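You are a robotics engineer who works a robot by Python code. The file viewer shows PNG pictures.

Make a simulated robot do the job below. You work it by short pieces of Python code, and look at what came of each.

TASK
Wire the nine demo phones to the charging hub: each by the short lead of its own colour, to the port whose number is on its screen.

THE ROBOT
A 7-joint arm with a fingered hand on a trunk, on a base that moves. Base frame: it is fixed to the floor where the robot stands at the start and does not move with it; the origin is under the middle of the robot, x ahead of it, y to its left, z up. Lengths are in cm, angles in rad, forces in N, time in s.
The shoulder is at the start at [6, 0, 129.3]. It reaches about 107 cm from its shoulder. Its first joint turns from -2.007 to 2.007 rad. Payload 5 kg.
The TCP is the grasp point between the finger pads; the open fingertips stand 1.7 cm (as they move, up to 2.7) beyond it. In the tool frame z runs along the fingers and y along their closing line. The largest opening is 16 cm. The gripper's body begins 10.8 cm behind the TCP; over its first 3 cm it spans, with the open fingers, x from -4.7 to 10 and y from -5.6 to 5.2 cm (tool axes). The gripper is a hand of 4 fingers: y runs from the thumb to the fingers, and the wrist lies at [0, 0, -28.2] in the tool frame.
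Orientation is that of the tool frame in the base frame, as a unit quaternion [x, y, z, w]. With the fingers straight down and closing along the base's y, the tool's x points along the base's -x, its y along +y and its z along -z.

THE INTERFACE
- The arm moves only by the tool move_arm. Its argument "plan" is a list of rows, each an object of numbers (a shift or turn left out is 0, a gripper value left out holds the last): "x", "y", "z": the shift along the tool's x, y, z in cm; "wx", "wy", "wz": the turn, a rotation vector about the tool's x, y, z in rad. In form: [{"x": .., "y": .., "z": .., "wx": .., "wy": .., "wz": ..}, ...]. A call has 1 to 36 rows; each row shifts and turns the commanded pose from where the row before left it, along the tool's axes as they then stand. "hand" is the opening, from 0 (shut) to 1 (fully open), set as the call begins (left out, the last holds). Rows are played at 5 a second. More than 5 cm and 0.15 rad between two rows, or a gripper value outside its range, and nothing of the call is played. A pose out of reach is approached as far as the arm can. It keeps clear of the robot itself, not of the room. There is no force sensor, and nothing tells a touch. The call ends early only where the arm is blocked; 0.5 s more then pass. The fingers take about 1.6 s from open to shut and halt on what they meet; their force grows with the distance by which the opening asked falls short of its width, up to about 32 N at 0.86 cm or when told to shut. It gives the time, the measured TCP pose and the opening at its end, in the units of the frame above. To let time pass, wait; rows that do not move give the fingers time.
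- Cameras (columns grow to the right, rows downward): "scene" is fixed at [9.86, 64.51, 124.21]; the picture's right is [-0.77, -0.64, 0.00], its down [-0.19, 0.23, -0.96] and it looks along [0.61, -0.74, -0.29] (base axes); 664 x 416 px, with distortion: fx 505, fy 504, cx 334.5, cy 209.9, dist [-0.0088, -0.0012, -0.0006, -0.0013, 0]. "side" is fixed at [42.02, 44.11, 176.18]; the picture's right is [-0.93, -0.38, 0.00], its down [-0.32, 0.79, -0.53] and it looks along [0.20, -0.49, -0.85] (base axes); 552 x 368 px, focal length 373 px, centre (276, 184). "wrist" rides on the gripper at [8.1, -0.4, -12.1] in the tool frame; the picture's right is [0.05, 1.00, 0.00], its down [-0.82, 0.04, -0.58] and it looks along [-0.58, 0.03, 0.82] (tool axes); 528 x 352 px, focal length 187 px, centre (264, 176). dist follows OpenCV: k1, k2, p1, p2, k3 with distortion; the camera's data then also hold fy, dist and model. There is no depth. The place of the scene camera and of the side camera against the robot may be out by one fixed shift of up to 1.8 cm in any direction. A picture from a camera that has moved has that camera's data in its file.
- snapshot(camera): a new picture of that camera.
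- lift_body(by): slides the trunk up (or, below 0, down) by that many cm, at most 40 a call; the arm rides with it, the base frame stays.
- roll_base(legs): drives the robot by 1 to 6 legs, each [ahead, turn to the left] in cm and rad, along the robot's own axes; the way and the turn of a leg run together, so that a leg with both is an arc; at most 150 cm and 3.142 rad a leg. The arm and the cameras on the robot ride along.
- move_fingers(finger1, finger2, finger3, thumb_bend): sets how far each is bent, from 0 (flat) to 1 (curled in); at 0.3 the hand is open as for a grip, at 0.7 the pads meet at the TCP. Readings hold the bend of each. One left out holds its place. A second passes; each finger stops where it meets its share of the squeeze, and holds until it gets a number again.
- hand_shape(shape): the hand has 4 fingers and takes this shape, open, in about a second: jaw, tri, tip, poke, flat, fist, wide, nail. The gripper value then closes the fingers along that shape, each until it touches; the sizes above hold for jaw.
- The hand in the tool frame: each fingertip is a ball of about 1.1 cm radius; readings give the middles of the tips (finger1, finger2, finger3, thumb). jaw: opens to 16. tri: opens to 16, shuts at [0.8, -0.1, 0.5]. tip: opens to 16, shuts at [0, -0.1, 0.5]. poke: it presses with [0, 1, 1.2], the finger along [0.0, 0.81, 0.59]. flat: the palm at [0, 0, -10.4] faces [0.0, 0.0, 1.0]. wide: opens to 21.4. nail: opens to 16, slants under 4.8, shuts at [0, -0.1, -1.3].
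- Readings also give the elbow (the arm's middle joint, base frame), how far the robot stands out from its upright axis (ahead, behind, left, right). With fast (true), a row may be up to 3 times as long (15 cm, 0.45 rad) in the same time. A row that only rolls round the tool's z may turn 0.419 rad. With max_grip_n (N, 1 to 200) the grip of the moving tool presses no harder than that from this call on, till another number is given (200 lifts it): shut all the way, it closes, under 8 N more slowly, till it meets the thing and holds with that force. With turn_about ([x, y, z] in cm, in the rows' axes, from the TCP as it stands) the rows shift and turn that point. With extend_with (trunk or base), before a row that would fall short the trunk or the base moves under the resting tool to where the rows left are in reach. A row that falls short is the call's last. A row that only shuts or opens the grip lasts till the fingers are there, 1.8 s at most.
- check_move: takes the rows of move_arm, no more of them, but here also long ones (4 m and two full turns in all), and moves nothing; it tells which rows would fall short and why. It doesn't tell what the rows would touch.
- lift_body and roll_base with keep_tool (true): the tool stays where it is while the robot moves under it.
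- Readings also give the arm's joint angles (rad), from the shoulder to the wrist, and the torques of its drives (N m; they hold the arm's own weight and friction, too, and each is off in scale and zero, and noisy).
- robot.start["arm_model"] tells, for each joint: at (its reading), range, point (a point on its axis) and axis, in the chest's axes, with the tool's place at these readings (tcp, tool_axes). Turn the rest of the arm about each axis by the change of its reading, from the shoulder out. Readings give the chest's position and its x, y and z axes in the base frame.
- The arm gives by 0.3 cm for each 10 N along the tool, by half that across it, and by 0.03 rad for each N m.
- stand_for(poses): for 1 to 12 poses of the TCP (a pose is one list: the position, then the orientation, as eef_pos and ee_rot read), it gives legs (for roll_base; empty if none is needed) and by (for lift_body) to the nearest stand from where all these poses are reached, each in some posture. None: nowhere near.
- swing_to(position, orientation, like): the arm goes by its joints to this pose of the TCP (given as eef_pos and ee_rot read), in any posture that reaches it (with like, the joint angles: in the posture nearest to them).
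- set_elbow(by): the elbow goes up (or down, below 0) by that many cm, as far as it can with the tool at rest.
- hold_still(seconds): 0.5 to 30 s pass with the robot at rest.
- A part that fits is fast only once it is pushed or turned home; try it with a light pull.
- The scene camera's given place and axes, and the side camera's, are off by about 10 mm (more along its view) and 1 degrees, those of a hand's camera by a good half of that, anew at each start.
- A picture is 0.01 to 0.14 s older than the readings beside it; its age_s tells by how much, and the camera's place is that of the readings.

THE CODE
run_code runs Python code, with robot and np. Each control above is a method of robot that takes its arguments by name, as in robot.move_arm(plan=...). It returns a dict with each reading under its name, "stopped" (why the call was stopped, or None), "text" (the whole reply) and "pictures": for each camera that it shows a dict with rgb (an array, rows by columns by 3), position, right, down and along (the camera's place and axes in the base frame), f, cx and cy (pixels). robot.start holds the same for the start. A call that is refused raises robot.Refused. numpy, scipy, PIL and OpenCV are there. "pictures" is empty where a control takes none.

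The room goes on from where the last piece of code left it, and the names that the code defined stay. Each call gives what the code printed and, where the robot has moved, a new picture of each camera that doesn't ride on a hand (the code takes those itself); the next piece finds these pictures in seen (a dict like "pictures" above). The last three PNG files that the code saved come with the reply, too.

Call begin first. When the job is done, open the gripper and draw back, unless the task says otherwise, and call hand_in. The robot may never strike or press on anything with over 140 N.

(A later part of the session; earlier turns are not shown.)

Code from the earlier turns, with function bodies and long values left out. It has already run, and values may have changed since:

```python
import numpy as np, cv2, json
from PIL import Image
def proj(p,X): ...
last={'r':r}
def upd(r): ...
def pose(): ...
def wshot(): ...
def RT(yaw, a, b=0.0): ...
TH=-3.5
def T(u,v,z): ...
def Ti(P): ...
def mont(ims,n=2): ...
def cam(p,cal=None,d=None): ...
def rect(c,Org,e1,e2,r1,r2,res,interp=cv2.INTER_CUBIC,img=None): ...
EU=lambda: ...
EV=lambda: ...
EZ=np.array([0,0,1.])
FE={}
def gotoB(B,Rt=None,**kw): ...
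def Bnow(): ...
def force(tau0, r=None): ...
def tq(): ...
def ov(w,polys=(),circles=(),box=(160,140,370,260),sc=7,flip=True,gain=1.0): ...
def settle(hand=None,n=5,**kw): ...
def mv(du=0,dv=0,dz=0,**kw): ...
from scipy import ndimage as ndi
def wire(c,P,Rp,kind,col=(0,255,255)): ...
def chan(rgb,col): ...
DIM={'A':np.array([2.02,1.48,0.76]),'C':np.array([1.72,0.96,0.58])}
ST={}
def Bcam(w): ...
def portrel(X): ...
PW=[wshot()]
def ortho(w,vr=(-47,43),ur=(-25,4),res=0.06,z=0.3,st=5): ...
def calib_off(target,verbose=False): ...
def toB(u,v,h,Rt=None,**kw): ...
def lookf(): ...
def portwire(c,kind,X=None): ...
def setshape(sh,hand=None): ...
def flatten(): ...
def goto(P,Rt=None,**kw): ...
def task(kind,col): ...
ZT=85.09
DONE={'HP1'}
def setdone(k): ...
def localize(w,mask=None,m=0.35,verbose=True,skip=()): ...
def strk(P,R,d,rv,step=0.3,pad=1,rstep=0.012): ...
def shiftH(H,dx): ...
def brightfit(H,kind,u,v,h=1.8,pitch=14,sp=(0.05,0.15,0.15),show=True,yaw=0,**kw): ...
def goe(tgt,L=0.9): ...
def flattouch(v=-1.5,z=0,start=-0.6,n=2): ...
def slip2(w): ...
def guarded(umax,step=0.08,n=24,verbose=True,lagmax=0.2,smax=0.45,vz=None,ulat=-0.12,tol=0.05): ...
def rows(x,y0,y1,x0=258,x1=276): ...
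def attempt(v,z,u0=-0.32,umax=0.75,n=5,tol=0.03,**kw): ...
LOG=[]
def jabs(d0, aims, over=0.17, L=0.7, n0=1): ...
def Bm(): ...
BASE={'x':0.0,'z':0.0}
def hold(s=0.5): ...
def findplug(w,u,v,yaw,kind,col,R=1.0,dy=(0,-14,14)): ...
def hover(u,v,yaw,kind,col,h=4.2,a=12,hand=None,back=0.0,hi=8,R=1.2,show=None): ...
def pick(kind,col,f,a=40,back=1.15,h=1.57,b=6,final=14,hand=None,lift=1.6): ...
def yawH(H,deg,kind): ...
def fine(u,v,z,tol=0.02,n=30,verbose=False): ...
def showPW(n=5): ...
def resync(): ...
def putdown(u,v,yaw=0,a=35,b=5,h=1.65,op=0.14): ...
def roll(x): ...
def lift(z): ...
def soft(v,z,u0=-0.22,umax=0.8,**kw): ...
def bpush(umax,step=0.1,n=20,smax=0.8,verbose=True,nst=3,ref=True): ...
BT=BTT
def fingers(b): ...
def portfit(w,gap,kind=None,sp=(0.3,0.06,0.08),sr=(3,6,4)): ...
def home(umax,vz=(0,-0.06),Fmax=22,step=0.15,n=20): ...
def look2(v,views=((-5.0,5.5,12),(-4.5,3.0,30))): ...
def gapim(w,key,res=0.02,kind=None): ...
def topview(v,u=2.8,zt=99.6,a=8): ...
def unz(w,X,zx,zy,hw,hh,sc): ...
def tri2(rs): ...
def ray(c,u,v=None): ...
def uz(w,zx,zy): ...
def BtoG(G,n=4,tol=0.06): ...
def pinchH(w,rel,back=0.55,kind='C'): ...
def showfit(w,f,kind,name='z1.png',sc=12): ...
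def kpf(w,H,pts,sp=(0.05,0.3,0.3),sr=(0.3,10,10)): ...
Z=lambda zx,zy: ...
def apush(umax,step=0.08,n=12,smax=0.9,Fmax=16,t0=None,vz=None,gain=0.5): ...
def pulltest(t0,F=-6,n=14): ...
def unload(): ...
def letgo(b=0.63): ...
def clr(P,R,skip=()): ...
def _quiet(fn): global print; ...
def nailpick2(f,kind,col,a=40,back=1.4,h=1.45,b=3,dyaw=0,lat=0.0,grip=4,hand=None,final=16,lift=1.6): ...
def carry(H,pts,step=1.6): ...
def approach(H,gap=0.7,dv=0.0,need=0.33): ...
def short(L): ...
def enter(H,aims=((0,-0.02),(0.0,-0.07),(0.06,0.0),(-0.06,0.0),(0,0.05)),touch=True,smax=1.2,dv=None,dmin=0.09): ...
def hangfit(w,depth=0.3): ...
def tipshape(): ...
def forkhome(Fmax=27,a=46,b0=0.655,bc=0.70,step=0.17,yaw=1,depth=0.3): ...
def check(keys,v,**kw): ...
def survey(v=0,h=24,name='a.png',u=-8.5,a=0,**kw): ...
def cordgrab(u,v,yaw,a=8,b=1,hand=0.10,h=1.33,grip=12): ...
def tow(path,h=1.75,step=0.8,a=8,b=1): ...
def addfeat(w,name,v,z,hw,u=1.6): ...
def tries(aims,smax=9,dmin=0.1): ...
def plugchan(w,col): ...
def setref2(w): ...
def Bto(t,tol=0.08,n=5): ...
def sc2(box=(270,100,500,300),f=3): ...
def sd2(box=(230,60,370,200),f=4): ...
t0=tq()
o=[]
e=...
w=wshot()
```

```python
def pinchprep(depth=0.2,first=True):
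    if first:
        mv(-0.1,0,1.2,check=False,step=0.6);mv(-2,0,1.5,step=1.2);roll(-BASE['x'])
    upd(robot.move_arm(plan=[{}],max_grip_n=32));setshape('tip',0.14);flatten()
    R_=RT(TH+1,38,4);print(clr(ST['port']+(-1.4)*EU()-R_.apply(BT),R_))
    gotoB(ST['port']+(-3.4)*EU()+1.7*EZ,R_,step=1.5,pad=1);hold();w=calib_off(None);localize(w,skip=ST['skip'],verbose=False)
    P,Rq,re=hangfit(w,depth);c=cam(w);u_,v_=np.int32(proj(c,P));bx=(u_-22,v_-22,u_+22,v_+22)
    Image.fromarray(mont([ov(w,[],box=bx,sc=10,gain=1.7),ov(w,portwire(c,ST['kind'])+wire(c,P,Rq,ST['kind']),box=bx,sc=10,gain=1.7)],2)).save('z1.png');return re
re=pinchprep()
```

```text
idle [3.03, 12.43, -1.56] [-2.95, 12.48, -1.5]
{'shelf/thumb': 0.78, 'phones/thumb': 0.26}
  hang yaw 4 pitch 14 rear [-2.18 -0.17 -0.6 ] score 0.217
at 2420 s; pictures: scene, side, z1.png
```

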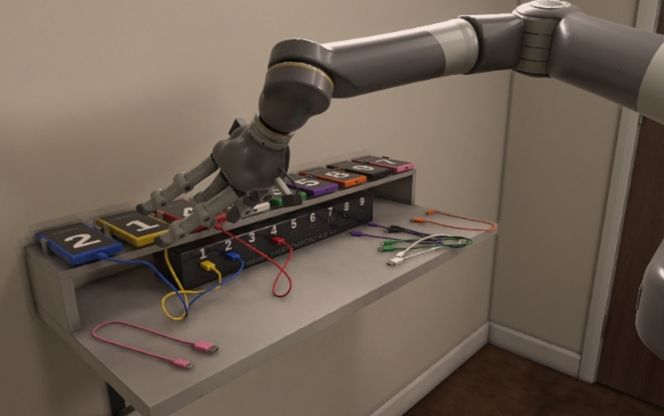

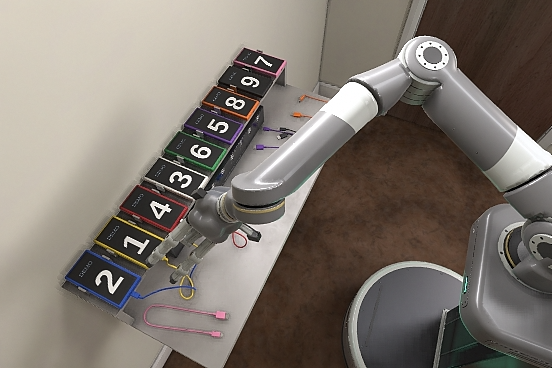

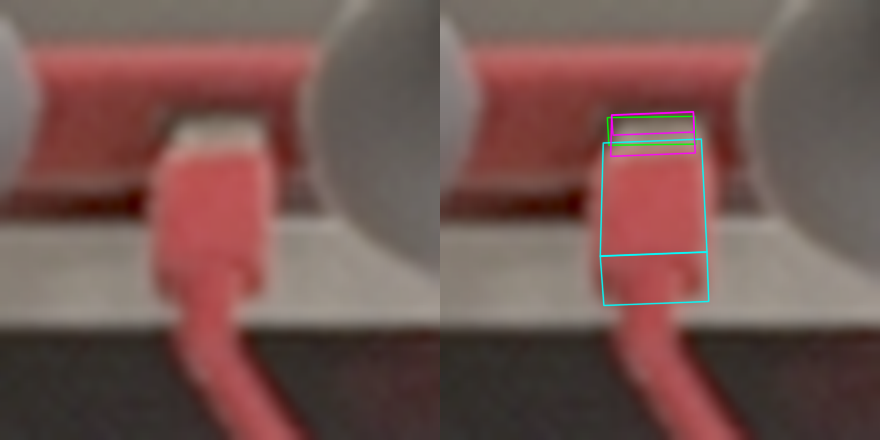

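```python
def pinchC(re,fwd=0.25,dv=0.05,level=True):
    t=np.array([re[0]+fwd,re[1]+dv,re[2]*0.85]);Bto(t+[-0.35,0,1.2],tol=0.2,n=2);w=Bto(t,tol=0.06);o=[w]
    r=settle(0.0,max_grip_n=5,n=8);w=wshot();localize(w,skip=ST['skip'],verbose=False);o.append(w);b=portrel(Bcam(w));print('  soft',b.round(2),'gap %.2f'%(r['fingertips'][1][1]-r['fingertips'][3][1]))
    for i in range(8):
        if not level or b[2]>-0.16: break
        mv(0.02,0,min(0.14,-0.06-b[2]),check=False);w=wshot();localize(w,skip=ST['skip'],verbose=False);b=portrel(Bcam(w))
    o.append(w);print('  level',b.round(2))
    r=settle(0.0,max_grip_n=28);flatten();w=wshot();localize(w,skip=ST['skip'],verbose=False);o.append(w);print('  firm',portrel(Bcam(w)).round(2),'gap %.2f'%(w['tips'][1][1]-w['tips'][3][1]))
    Image.fromarray(mont([ov(x,portwire(cam(x),'C'),box=(242,144,288,194),sc=8,gain=1.7) for x in o],4)).save('a.png')
pinchC(re)
```

```text
B [-2.31 -0.2   0.69] ['H1', 'H2', 'H3', 'HP3', 'Dred', 'Pwhite', 'H5', 'HP5', 'Pgreen']
  B [-1.9  -0.16 -0.51] ['H1', 'H2', 'H3', 'HP3', 'H5', 'HP5', 'Pgreen']
  soft [-1.89 -0.12 -0.57] gap 2.94
  level [-1.95 -0.11  0.  ]
  idle [3.07, 12.61, -1.6] [-3.04, 12.51, -1.6]
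  firm [-1.84 -0.01  0.02] gap 2.74
at 2432 s; pictures: scene, side, a.png
```

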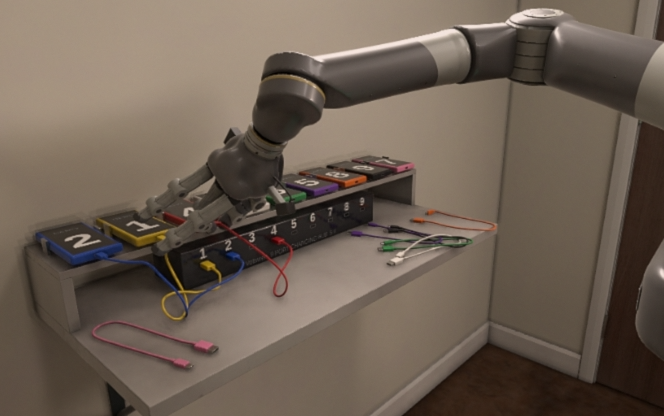

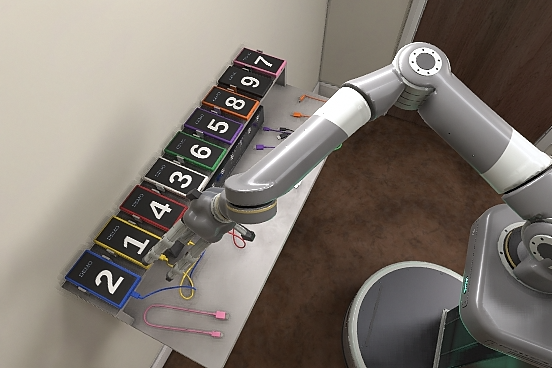

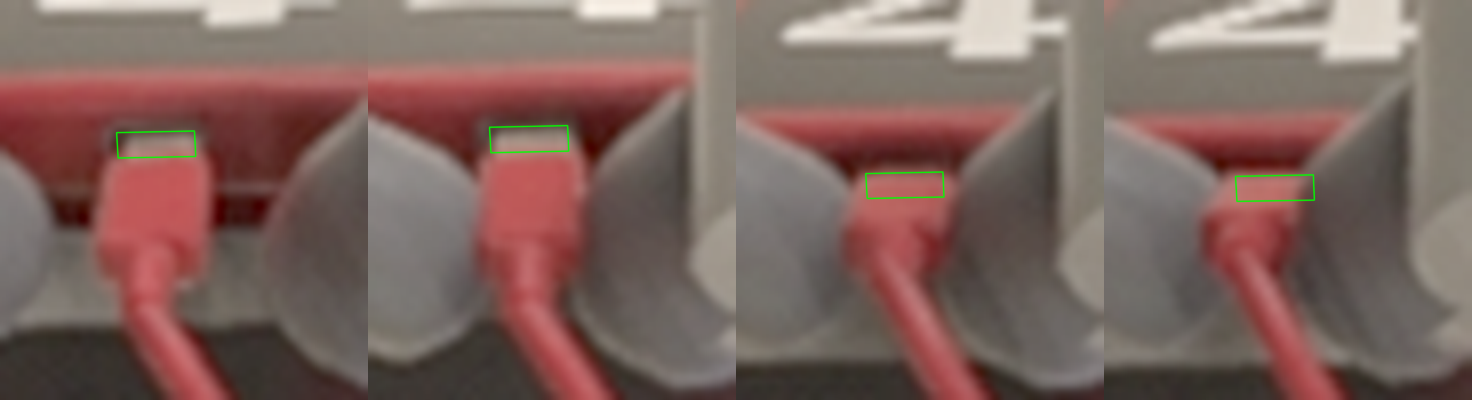

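```python
why,L=home(-1.15,vz=(-0.05,-0.08),Fmax=19,step=0.12)
```

```text
force [-1.85 -0.01 0.02|1 -1 -0|2.74] [-1.88 -0.05 0.06|5 -0 -0|2.74] [-1.78 -0.04 -0.07|6 -1 -0|2.74] [-1.82 -0.05 -0.05|7 -0 0|2.74] [-1.66 0.01 -0.05|7 0 -0|2.74] [-1.62 -0.01 -0.05|9 -0 -0|2.74] [-1.55 -0.00 -0.10|10 0 0|2.74] [-1.42 -0.00 -0.14|14 1 -1|2.74] [-1.40 -0.00 -0.14|14 -1 -0|2.74] [-1.23 -0.01 -0.17|13 -2 2|2.74] [-1.21 -0.02 -0.18|17 0 4|2.74] [-1.21 -0.01 -0.17|21 -2 4|2.74]
at 2437 s; pictures: scene, side, a.png
```

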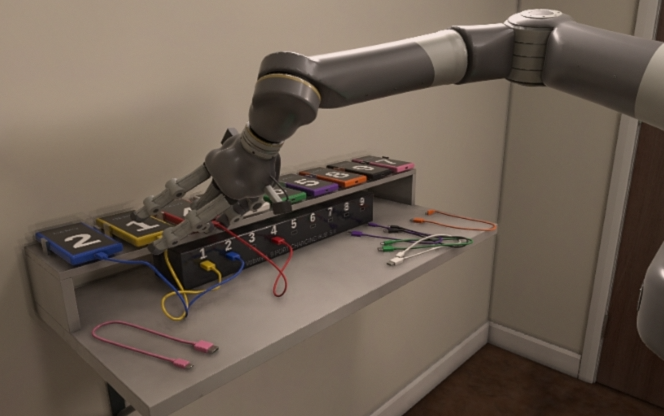

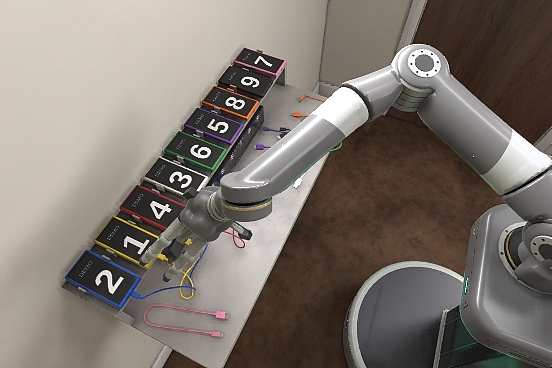

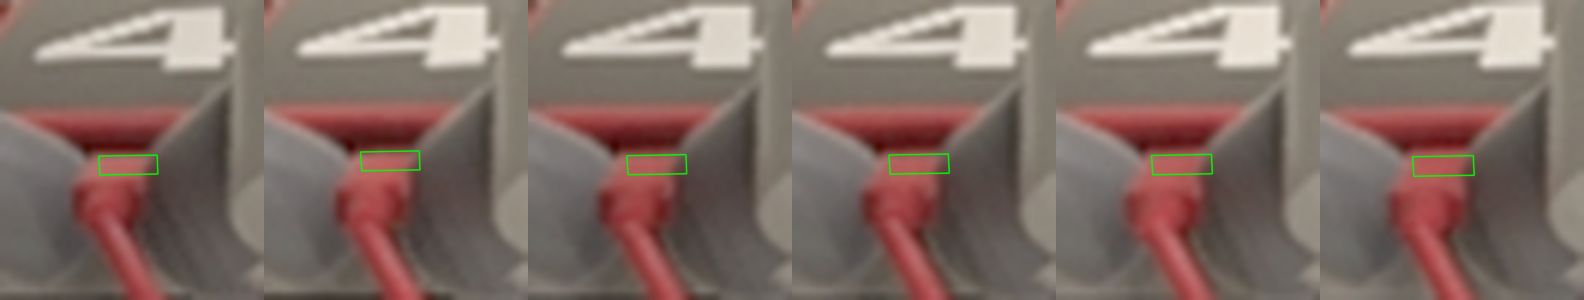

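```python
letgo();roll(-BASE['x']);fingers(0.5);w=check(['Pyellow','Pred'],20,u=1.0,zt=101);print(w.get('ob'))
```

```text
['H1', 'Dred', 'Dgreen']
at 2447 s; pictures: scene, side, z1.png
```

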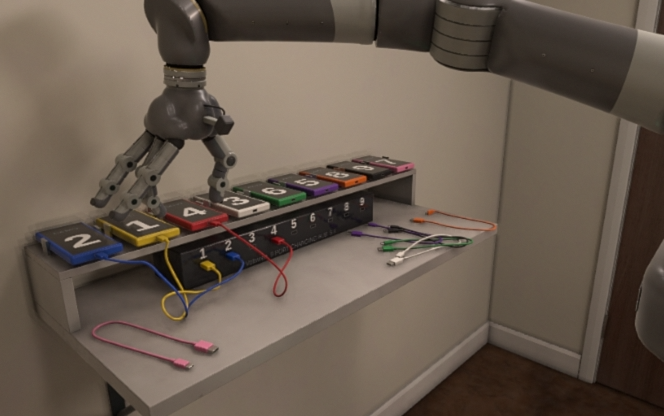

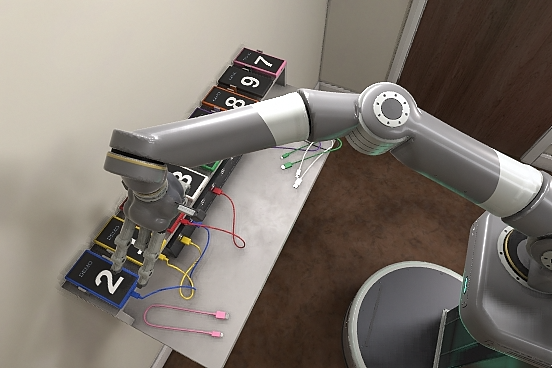

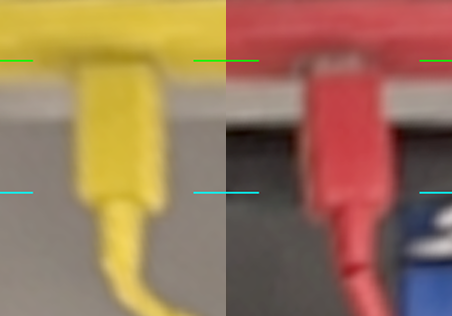

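```python
def down(keys,u=7.0,zt=99.3):
    o=[]
    for k in keys:
        v=Ti(FE[k]['X'])[1]+0.4;p=Ti(pose()[0])
        if p[2]<zt-0.5: goto(T(min(p[0],-4.5),p[1],p[2]+1.5),step=2);goto(T(min(p[0],-4.5),p[1],zt+2.0),RT(TH,0))
        goto(T(u,v,zt+1),RT(TH,0));goto(T(u,v,zt),pad=1);hold();w=wshot();n=localize(w,verbose=False,skip=DONE|set(keys));ST.setdefault('dv',{})[k]=w;print(k,w.get('ob'));o.append(cv2.resize(gapim(w,k),None,fx=2,fy=2,interpolation=cv2.INTER_CUBIC))
    Image.fromarray(np.hstack(o)).save('z1.png')
down(['Pred','Pyellow','Pblue'])
```

```text
Traceback (most recent call last):
  File "code307", line 9, in <module>
    down(['Pred','Pyellow','Pblue'])
    ~~~~^^^^^^^^^^^^^^^^^^^^^^^^^^^^
  File "code307", line 7, in down
    goto(T(u,v,zt+1),RT(TH,0));goto(T(u,v,zt),pad=1);hold();w=wshot();n=localize(w,verbose=False,skip=DONE|set(keys));ST.setdefault('dv',{})[k]=w;print(k,w.get('ob'));o.append(cv2.resize(gapim(w,k),None,fx=2,fy=2,interpolation=cv2.INTER_CUBIC))
    ~~~~^^^^^^^^^^^^^^^^^^^^^^
  File "code130", line 7, in goto
    cmd['P'],cmd['R']=p,R;OFF['v']=np.zeros(3);raise RuntimeError('fell short: '+r['text'][:200])
                                               ^^^^^^^^^^^^^^^^^^^^^^^^^^^^^^^^^^^^^^^^^^^^^^^^^^
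RuntimeError: fell short: clock: 2449.0
eef_pos: [81.98, 17.96, 100.27]
ee_rot: [0.03, 0.999, 0.003, 0.021]
gripper_width: 16.81
shape: fingers
bend: [0.0, 0.5, 0.01, 0.5]
fingertips: [[3.02, 12.68, -1.65], [-0.03, 5.0, 0.79],
at 2449 s; pictures: scene, side
```

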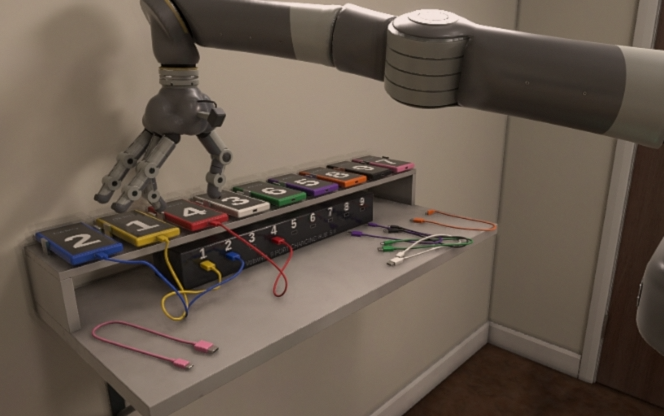

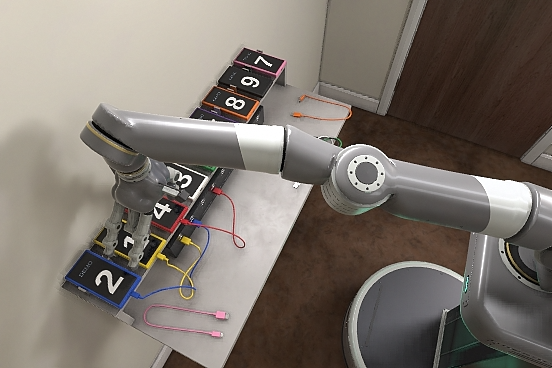

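```python
goto(T(-4,16.7,103),RT(TH,0));roll(9);print(last['r']['robot x, y, heading'] if 'robot x, y, heading' in last['r'] else last['r'].keys())
down(['Pred','Pyellow','Pblue'],u=6.5)
```

```text
[8.89, -0.12, -0.001]
Pred ['Dred']
Pyellow ['Dyellow', 'Dred']
Traceback (most recent call last):
  File "code308", line 3, in <module>
    down(['Pred','Pyellow','Pblue'],u=6.5)
    ~~~~^^^^^^^^^^^^^^^^^^^^^^^^^^^^^^^^^^
  File "code307", line 7, in down
    goto(T(u,v,zt+1),RT(TH,0));goto(T(u,v,zt),pad=1);hold();w=wshot();n=localize(w,verbose=False,skip=DONE|set(keys));ST.setdefault('dv',{})[k]=w;print(k,w.get('ob'));o.append(cv2.resize(gapim(w,k),None,fx=2,fy=2,interpolation=cv2.INTER_CUBIC))
    ~~~~^^^^^^^^^^^^^^^^^^^^^^
  File "code130", line 7, in goto
    cmd['P'],cmd['R']=p,R;OFF['v']=np.zeros(3);raise RuntimeError('fell short: '+r['text'][:200])
                                               ^^^^^^^^^^^^^^^^^^^^^^^^^^^^^^^^^^^^^^^^^^^^^^^^^^
RuntimeError: fell short: clock: 2457.1
eef_pos: [84.77, 32.59, 100.29]
ee_rot: [0.03, 1.0, -0.001, 0.0]
gripper_width: 16.81
shape: fingers
bend: [0.0, 0.5, 0.01, 0.5]
fingertips: [[3.02, 12.68, -1.65], [-0.03, 5.0, 0.79], [-
at 2457 s; pictures: scene, side
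```

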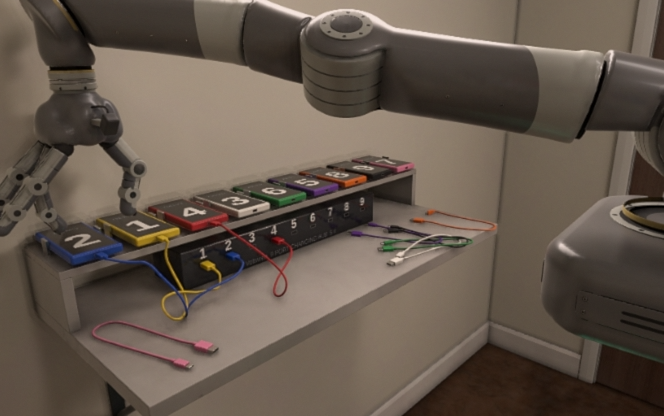

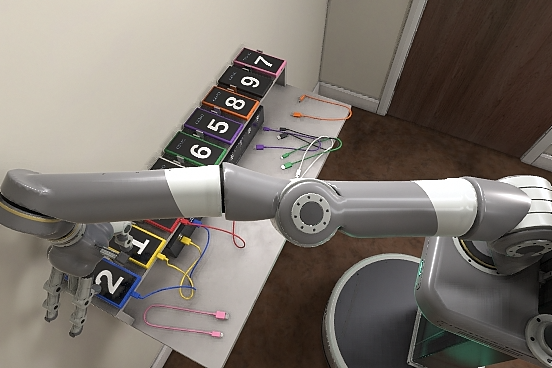

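```python
print(Ti(pose()[0]));hold();w=wshot();localize(w,verbose=False,skip=DONE);ST['dv']['Pblue']=w
def gap2(w,key,res=0.008):
    X=FE[key]['X'];kind='A' if key[0]=='H' else 'C';zt=DIM[kind][2]/2
    im=rect(cam(w),X+zt*EZ,-EV(),-EU(),(-1.4,1.4),(-0.8,3.2),res)[0];im=np.uint8(255*(im/255.)**(1/1.3))
    for u_,c_ in((0,(0,255,0)),(DIM[kind][0]+0.05,(0,255,255))):
        y=int((u_+0.8)/res);im[y,:40]=c_;im[y,-40:]=c_
    return im
Image.fromarray(np.hstack([gap2(ST['dv'][k],k) for k in ['Pred','Pyellow','Pblue']])).save('z1.png')
```

```text
[  6.46  33.05 100.29]
at 2458 s; pictures: scene, side, z1.png
```

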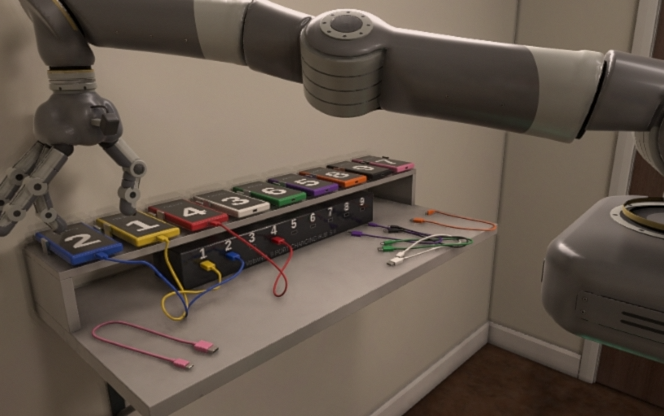

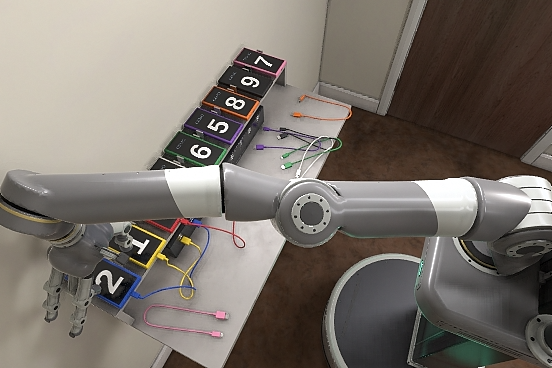

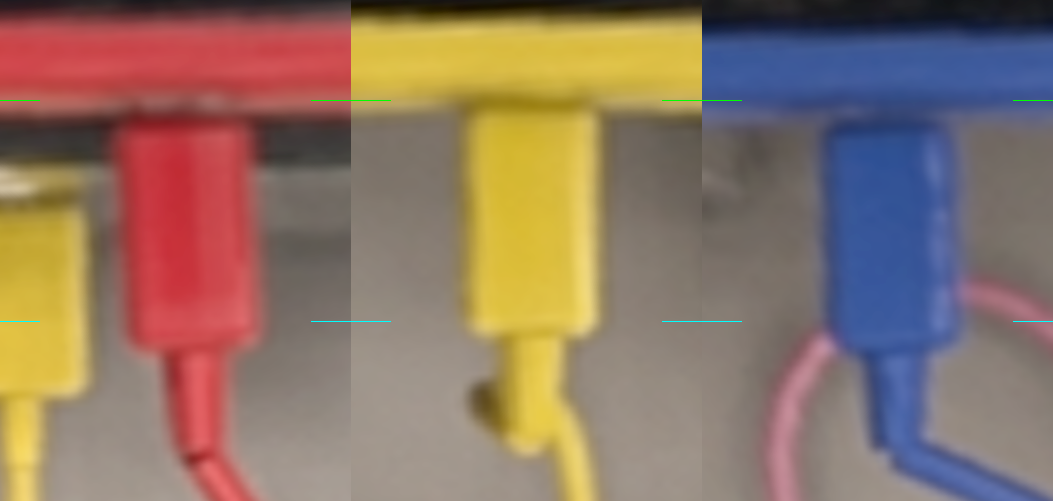

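```python
goto(T(-5,30,103),RT(TH,10));roll(-BASE['x'])
def forkC(Fmax=22,u0=-2.75,a=38,b=4,v0=0,z0=-0.05,bc=0.70):
    R_=RT(TH+1,a,b);upd(robot.move_arm(plan=[{}],max_grip_n=200));fingers(0.645);tipshape()
    p=Ti(Bnow())-Ti(ST['port'])
    if abs(p[1])>2: gotoB(ST['port']-6*EU()+5*EZ,R_,step=2.5)
    gotoB(ST['port']+(u0-0.9)*EU()+1.9*EZ,R_,step=1.5,pad=1);hold();calib_off(None);w=Bto((u0,v0,z0),tol=0.07);fingers(0.685);fingers(bc)
    why,L=home(-2.15,vz=(0,-0.05),Fmax=Fmax,step=0.13);return why,L
task('C','red');why,L=forkC()
```

```text
B [-2.82  0.02 -0.05] ['H1', 'H2', 'H3', 'HP3', 'H5', 'HP5', 'Pgreen']
   far [-2.78 0.12 -0.06|3 -1 -0|2.54] [-2.65 0.10 -0.06|3 -3 1|2.71] [-2.71 0.09 0.06|6 -3 1|2.38] [-2.44 -0.10 -0.15|4 -0 -1|2.87] [-2.31 -0.11 -0.04|3 -1 -0|2.82] [-2.21 -0.07 -0.06|5 -0 0|2.70] [-2.05 -0.05 -0.13|3 0 -0|2.96]
at 2476 s; pictures: scene, side, a.png
```

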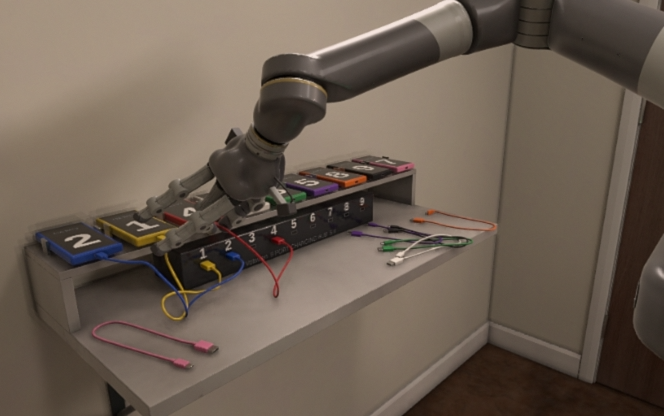

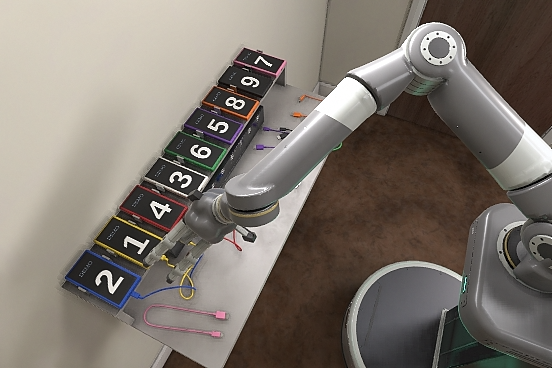

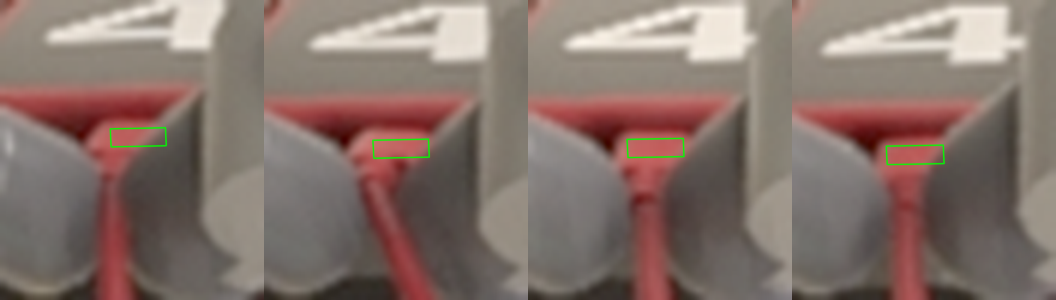

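```python
unload();r=settle(0.0,max_grip_n=32);flatten();w=wshot();localize(w,skip=ST['skip'],verbose=False);print(portrel(Bcam(w)).round(2),w['tips'][1][1]-w['tips'][3][1])
why,L=home(-1.5,vz=(0,-0.06),Fmax=19,step=0.12)
```

```text
idle [3.0, 12.47, -1.51] [-2.95, 12.67, -1.6]
[-2.76 -0.12  0.17] 1.69
   force [-2.77 -0.12 0.16|1 0 1|1.67] [-2.76 -0.11 0.18|6 2 -1|1.67] [-2.78 -0.13 0.19|7 3 -1|1.56] [-2.71 -0.03 0.02|9 4 -1|1.54] [-2.77 -0.06 0.05|9 1 -1|1.59] [-2.75 -0.07 0.03|13 0 -1|1.59] [-2.65 -0.05 -0.09|13 1 -0|1.63] [-2.69 -0.06 -0.04|19 2 -2|1.57] [-2.74 -0.11 -0.02|19 1 -0|1.61]
at 2490 s; pictures: scene, side, a.png
```

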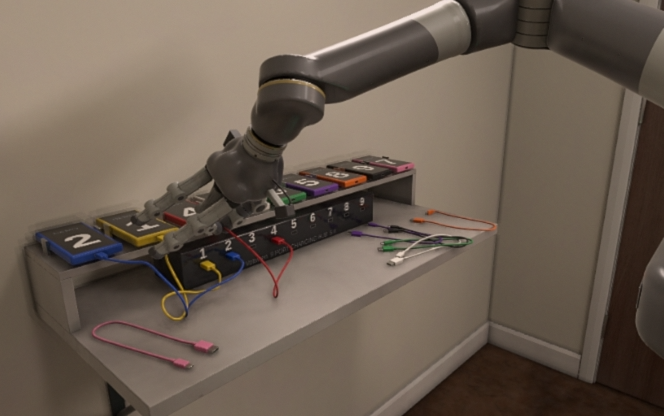

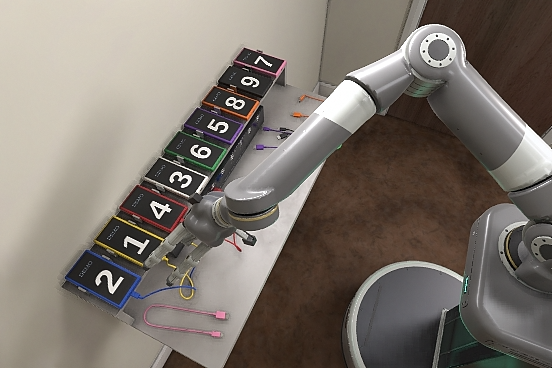

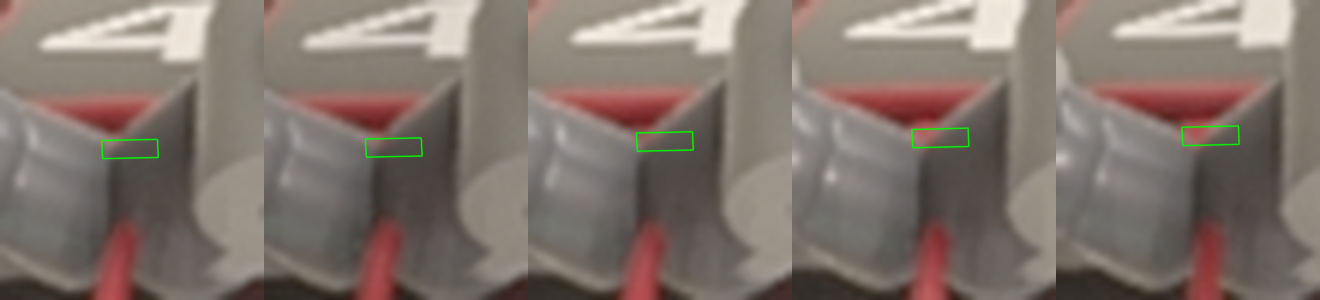

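```python
mv(-1.2,0,0,check=False,step=0.4);letgo();fingers(0.5);goto(T(-5,16.7,103),RT(TH,5));roll(9-BASE['x']);down(['Pred'],u=6.5)
Image.fromarray(np.hstack([gap2(ST['dv'][k],k) for k in ['Pred','Pyellow','Pblue']])).save('z1.png');goto(T(-5,16.7,103),RT(TH,10));roll(-BASE['x'])
```

```text
Pred ['Dred']
at 2503 s; pictures: scene, side, z1.png
```

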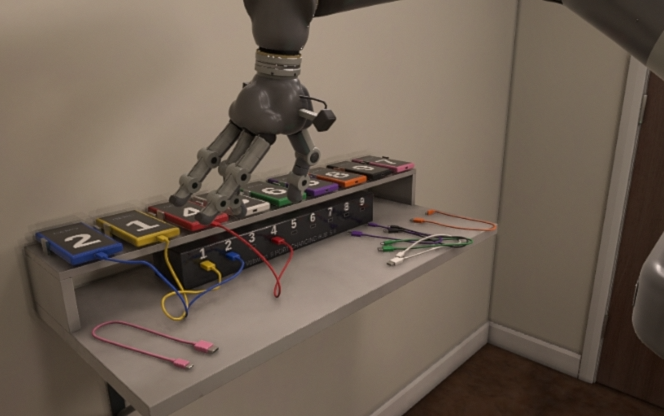

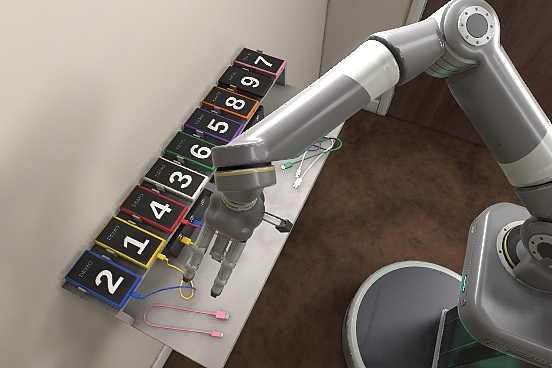

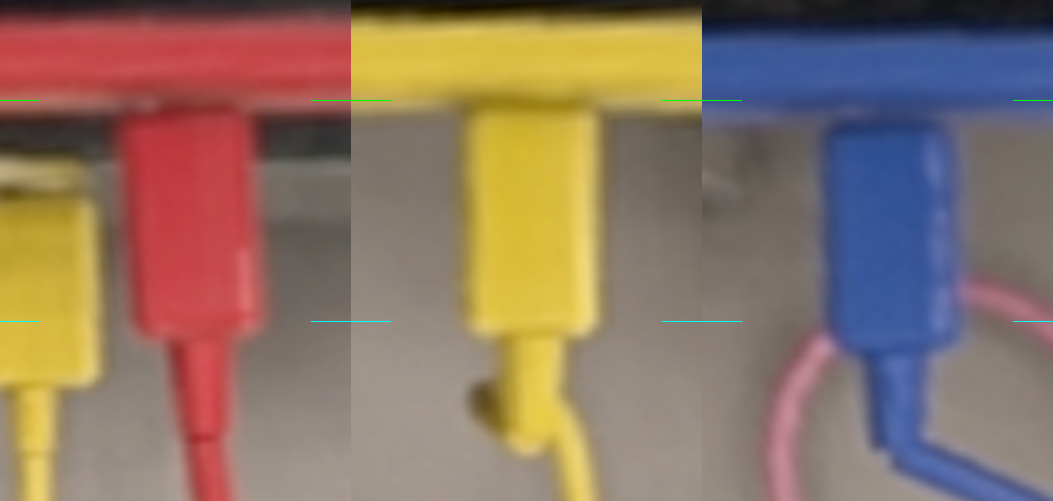

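```python
setdone('Pred');fingers(0.35)
goto(T(-10,-18,ZT+13),RT(TH,3),pad=2);w=wshot();print(localize(w,skip=DONE));W1=w
Image.fromarray(ortho(w,vr=(-37,3),ur=(-24,2),res=0.03,st=2)).save('a.png')
```

```text
loc ['H5', 'H6', 'Ppurple', 'Dpurple', 'H7', 'Porange', 'Dorange', 'H8', 'H9'] rms 0.08 d [-0.01  0.01  0.14] [ 0.1  -0.01  0.01]
9
at 2507 s; pictures: scene, side, a.png
```

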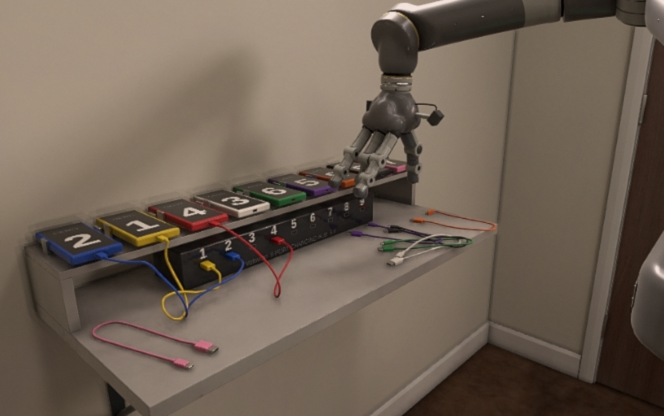

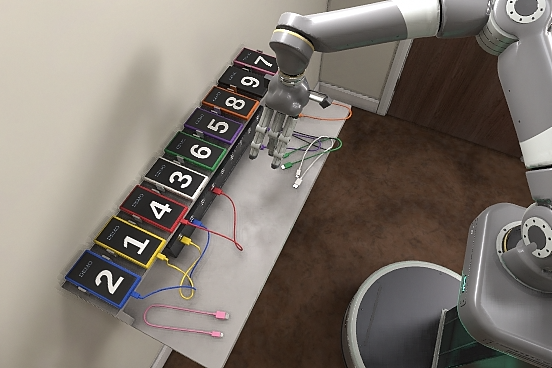

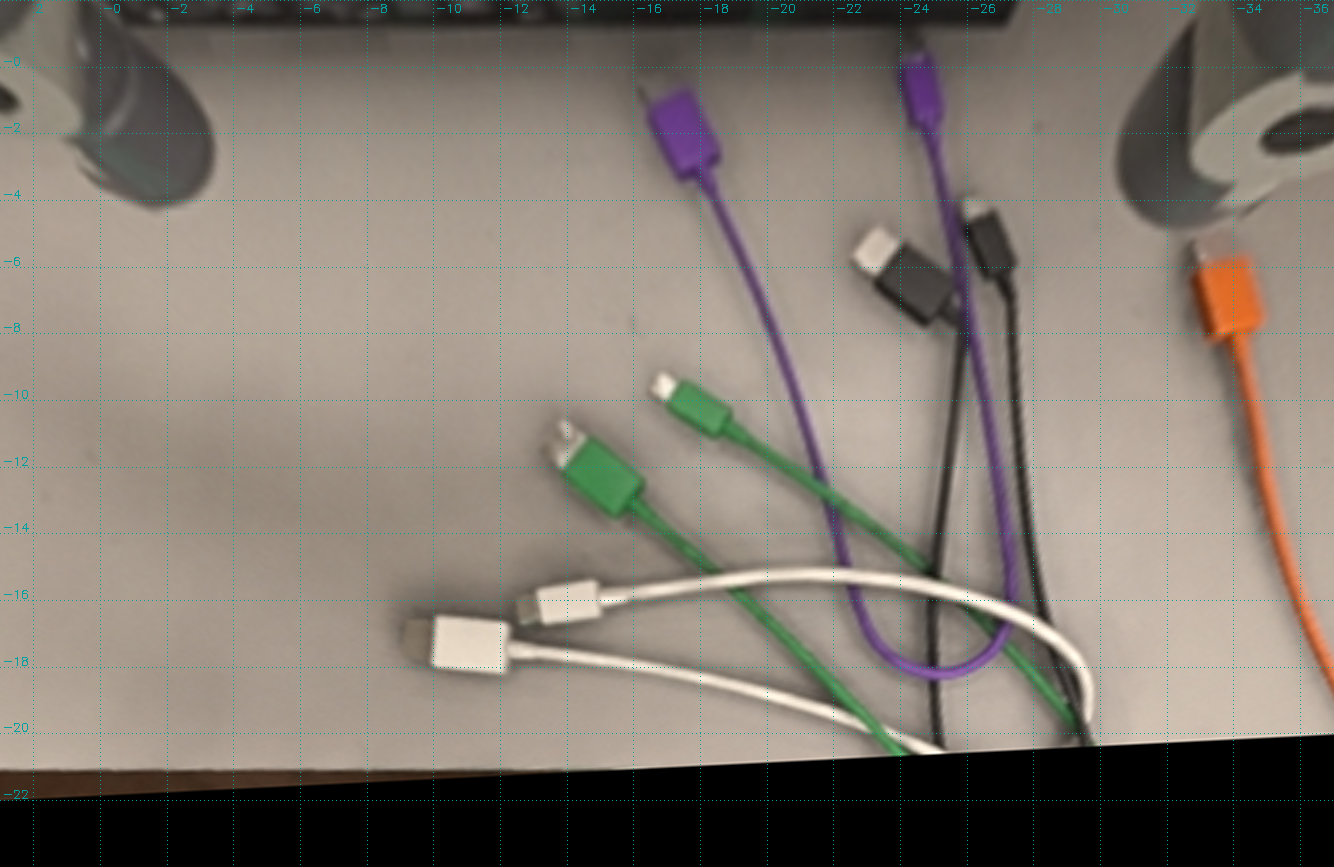

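```python
goto(T(-15,-20,ZT+5),RT(TH,25),pad=2);w=wshot();print(localize(w,skip=DONE));W2=w
def cordpts(ws,col,v_list,u0,u1,z1=4):
    out=[]
    chs=[ndi.gaussian_filter(chan(w['rgb'],col),0.7) for w in ws]
    for v in v_list:
        U,Z=np.meshgrid(np.arange(u0,u1,0.04),np.arange(0,z1,0.04));S=np.ones(U.shape)*9
        X=np.array([T(u,v,ZT+z) for u,z in zip(U.ravel(),Z.ravel())])
        S=sum(ndi.map_coordinates(ch,(proj(cam(w),X)-0.5).T[::-1],order=1,mode='nearest') for w,ch in zip(ws,chs));i=np.argmax(S);out.append((round(U.ravel()[i],2),v,round(Z.ravel()[i],2)))
    return out
print(cordpts([W1,W2],'white',[-16,-17,-18,-19,-20,-21,-22,-23,-24,-25,-26,-27],-17.4,-14.5,3.5))
Image.fromarray(ortho(w,vr=(-33,-7),ur=(-23,-8),res=0.025,st=2)).save('a.png')
```

```text
loc ['H5', 'HP5', 'H6', 'HP6', 'Ppurple', 'H7', 'HP7', 'Porange', 'H8', 'HP8', 'H9', 'HP9'] rms 0.07 d [-0.02 -0.02 -0.04] [0.01 0.02 0.  ]
12
[(np.float64(-15.84), -16, np.float64(0.52)), (np.float64(-15.72), -17, np.float64(0.6)), (np.float64(-15.56), -18, np.float64(0.52)), (np.float64(-15.44), -19, np.float64(0.68)), (np.float64(-15.28), -20, np.float64(0.6)), (np.float64(-15.28), -21, np.float64(0.8)), (np.float64(-15.32), -22, np.float64(0.88)), (np.float64(-15.4), -23, np.float64(0.92)), (np.float64(-15.52), -24, np.float64(0.96)), (np.float64(-15.76), -25, np.float64(1.04)), (np.float64(-16.0), -26, np.float64(1.0)), (np.float64(-16.4), -27, np.float64(1.0))]
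at 2508 s; pictures: scene, side, a.png
```

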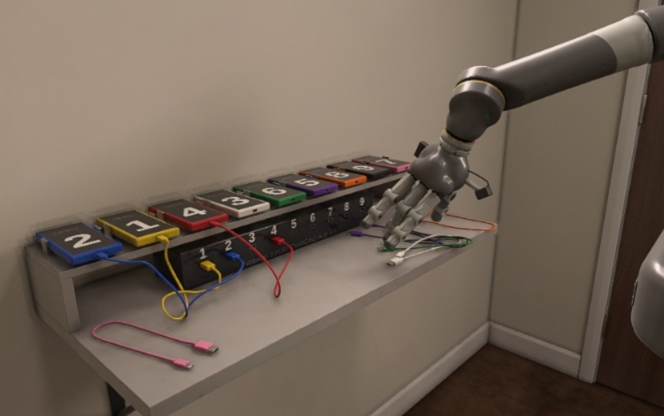

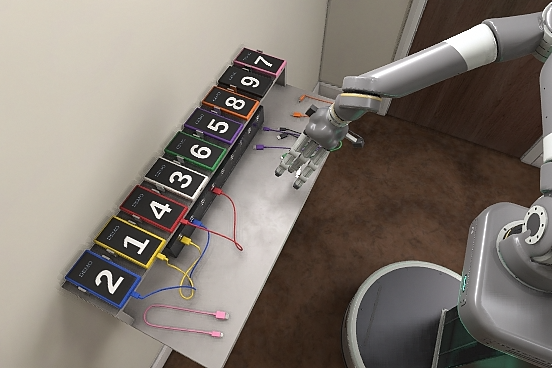

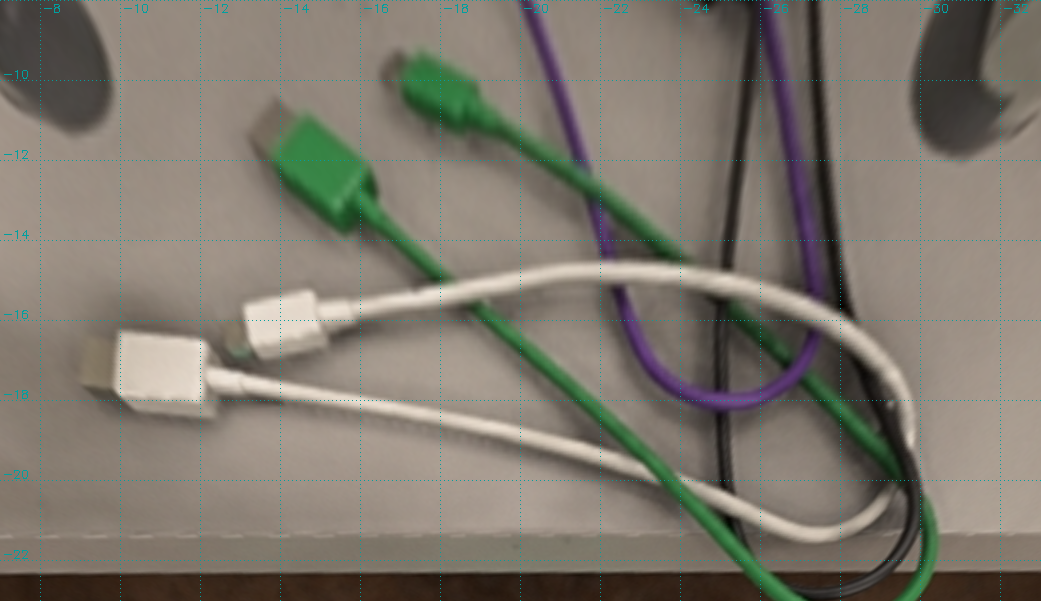

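```python
goto(T(-15,-16,ZT+11),RT(TH-20,10));setshape('nail',0.07);flatten();task('C','white')
toB(-16,-14.2,9,RT(TH-82,8,5))
ws=cordgrab(-16.05,-14.2,-82,a=8,b=5,hand=0.07,h=1.58,grip=12)
mv(0,0,1.5,step=0.6,pad=1);ws.append(wshot());print(last['r']['fingertips'])
Image.fromarray(mont([ov(x,box=(234,130,294,200),sc=5,gain=1.3) for x in ws],4)).save('a.png')
```

```text
idle [3.01, 12.74, -1.78] [-3.04, 12.66, -1.64]
  idle [2.98, 12.54, -1.63] [-2.98, 12.61, -1.61]
  grab h 1.48 Fz 1 gap 0.17
[[2.98, 12.54, -1.63], [0.0, 0.71, -1.3], [-3.09, 12.98, -1.93], [-0.05, -1.06, -1.53]]
at 2538 s; pictures: scene, side, a.png
```

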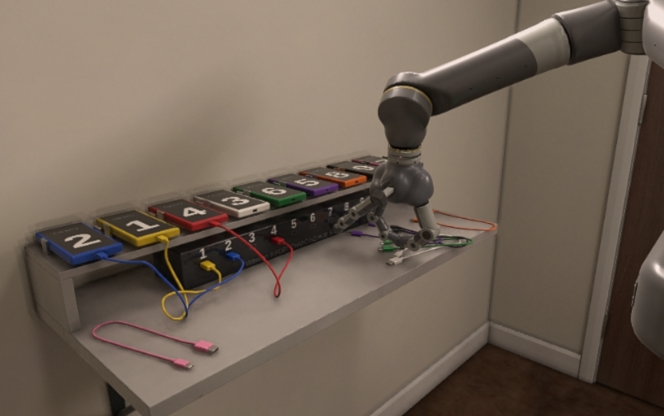

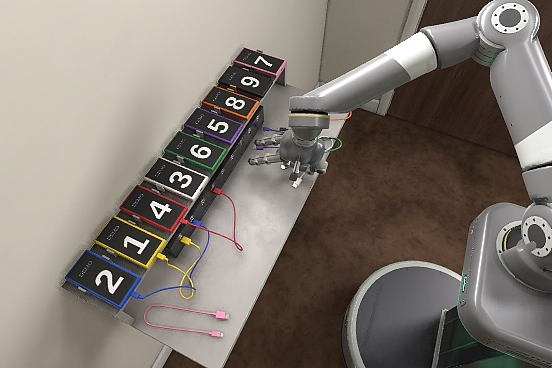

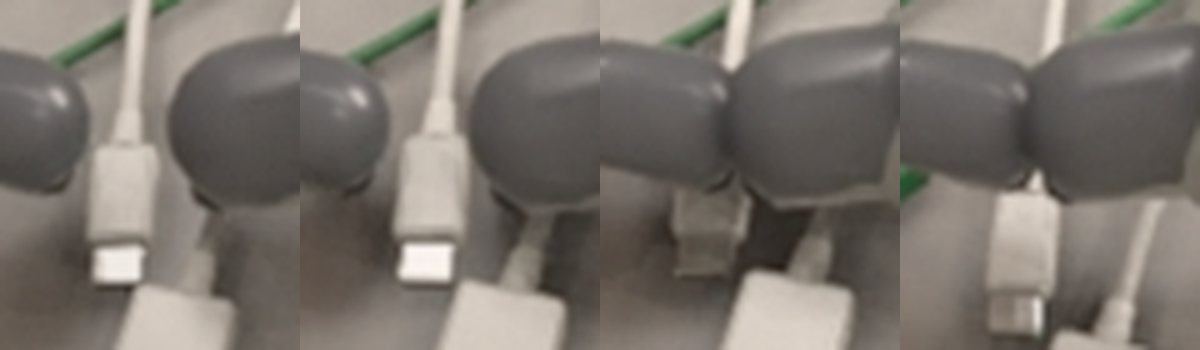

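```python
o=[]
for u,v,h in ((-15,-16,10),(-14,-21,18),(-13,-25,23)):
    toB(u,v,h,RT(TH-82,8,3),step=0.7);o.append(np.vstack([sc2((350,130,490,280),3),sd2((245,90,365,200),3.5)]))
Image.fromarray(np.hstack(o)).save('z1.png');print(last['r']['fingertips'])
```

```text
[[2.98, 12.54, -1.63], [0.0, 0.71, -1.3], [-3.09, 12.98, -1.93], [-0.05, -1.06, -1.53]]
at 2546 s; pictures: scene, side, z1.png
```

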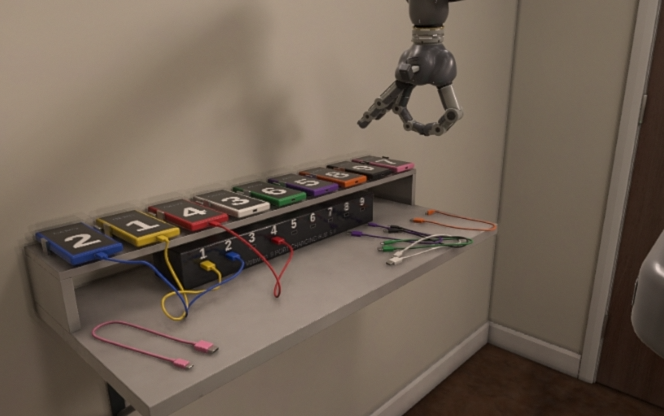

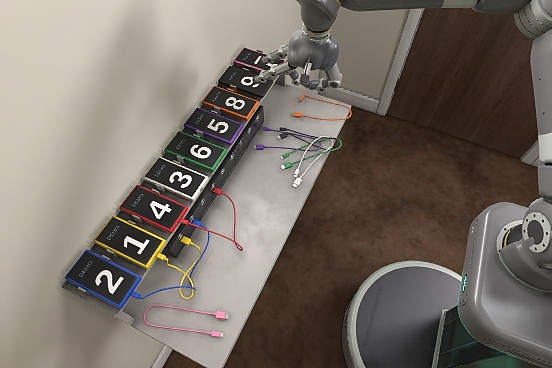

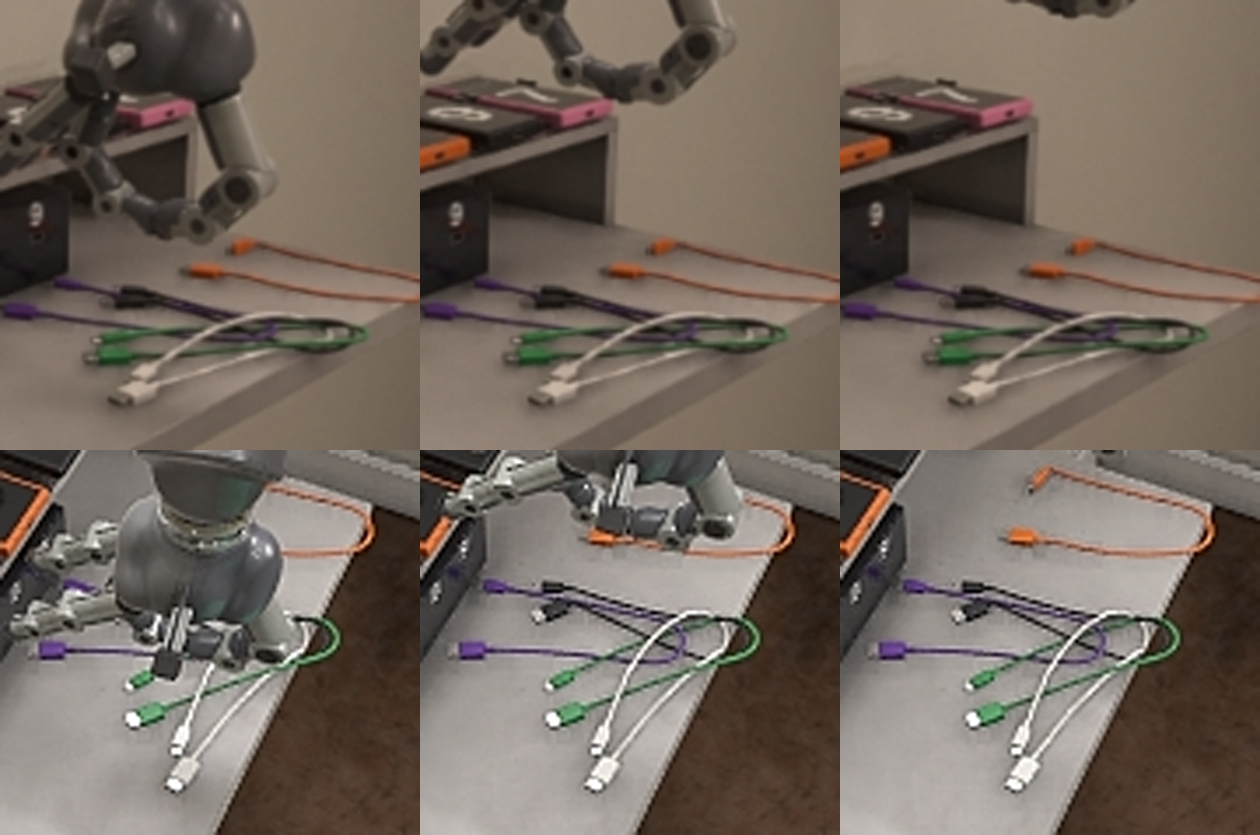

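```python
settle(0.07,max_grip_n=32);flatten();toB(-16,-14.2,8,RT(TH-82,8,4));toB(-16,-14.2,4,step=1.5,pad=1);hold();w=calib_off(None,True);print(w.get('ob'))
Image.fromarray(ortho(w,vr=(-20,-8),ur=(-21,-11),res=0.02,st=1,z=0.55)).save('a.png')
```

```text
idle [3.02, 12.73, -1.68] [-3.0, 12.46, -1.46]
off [-0.41 -0.09  0.07] 0
None
at 2552 s; pictures: scene, side, a.png
```

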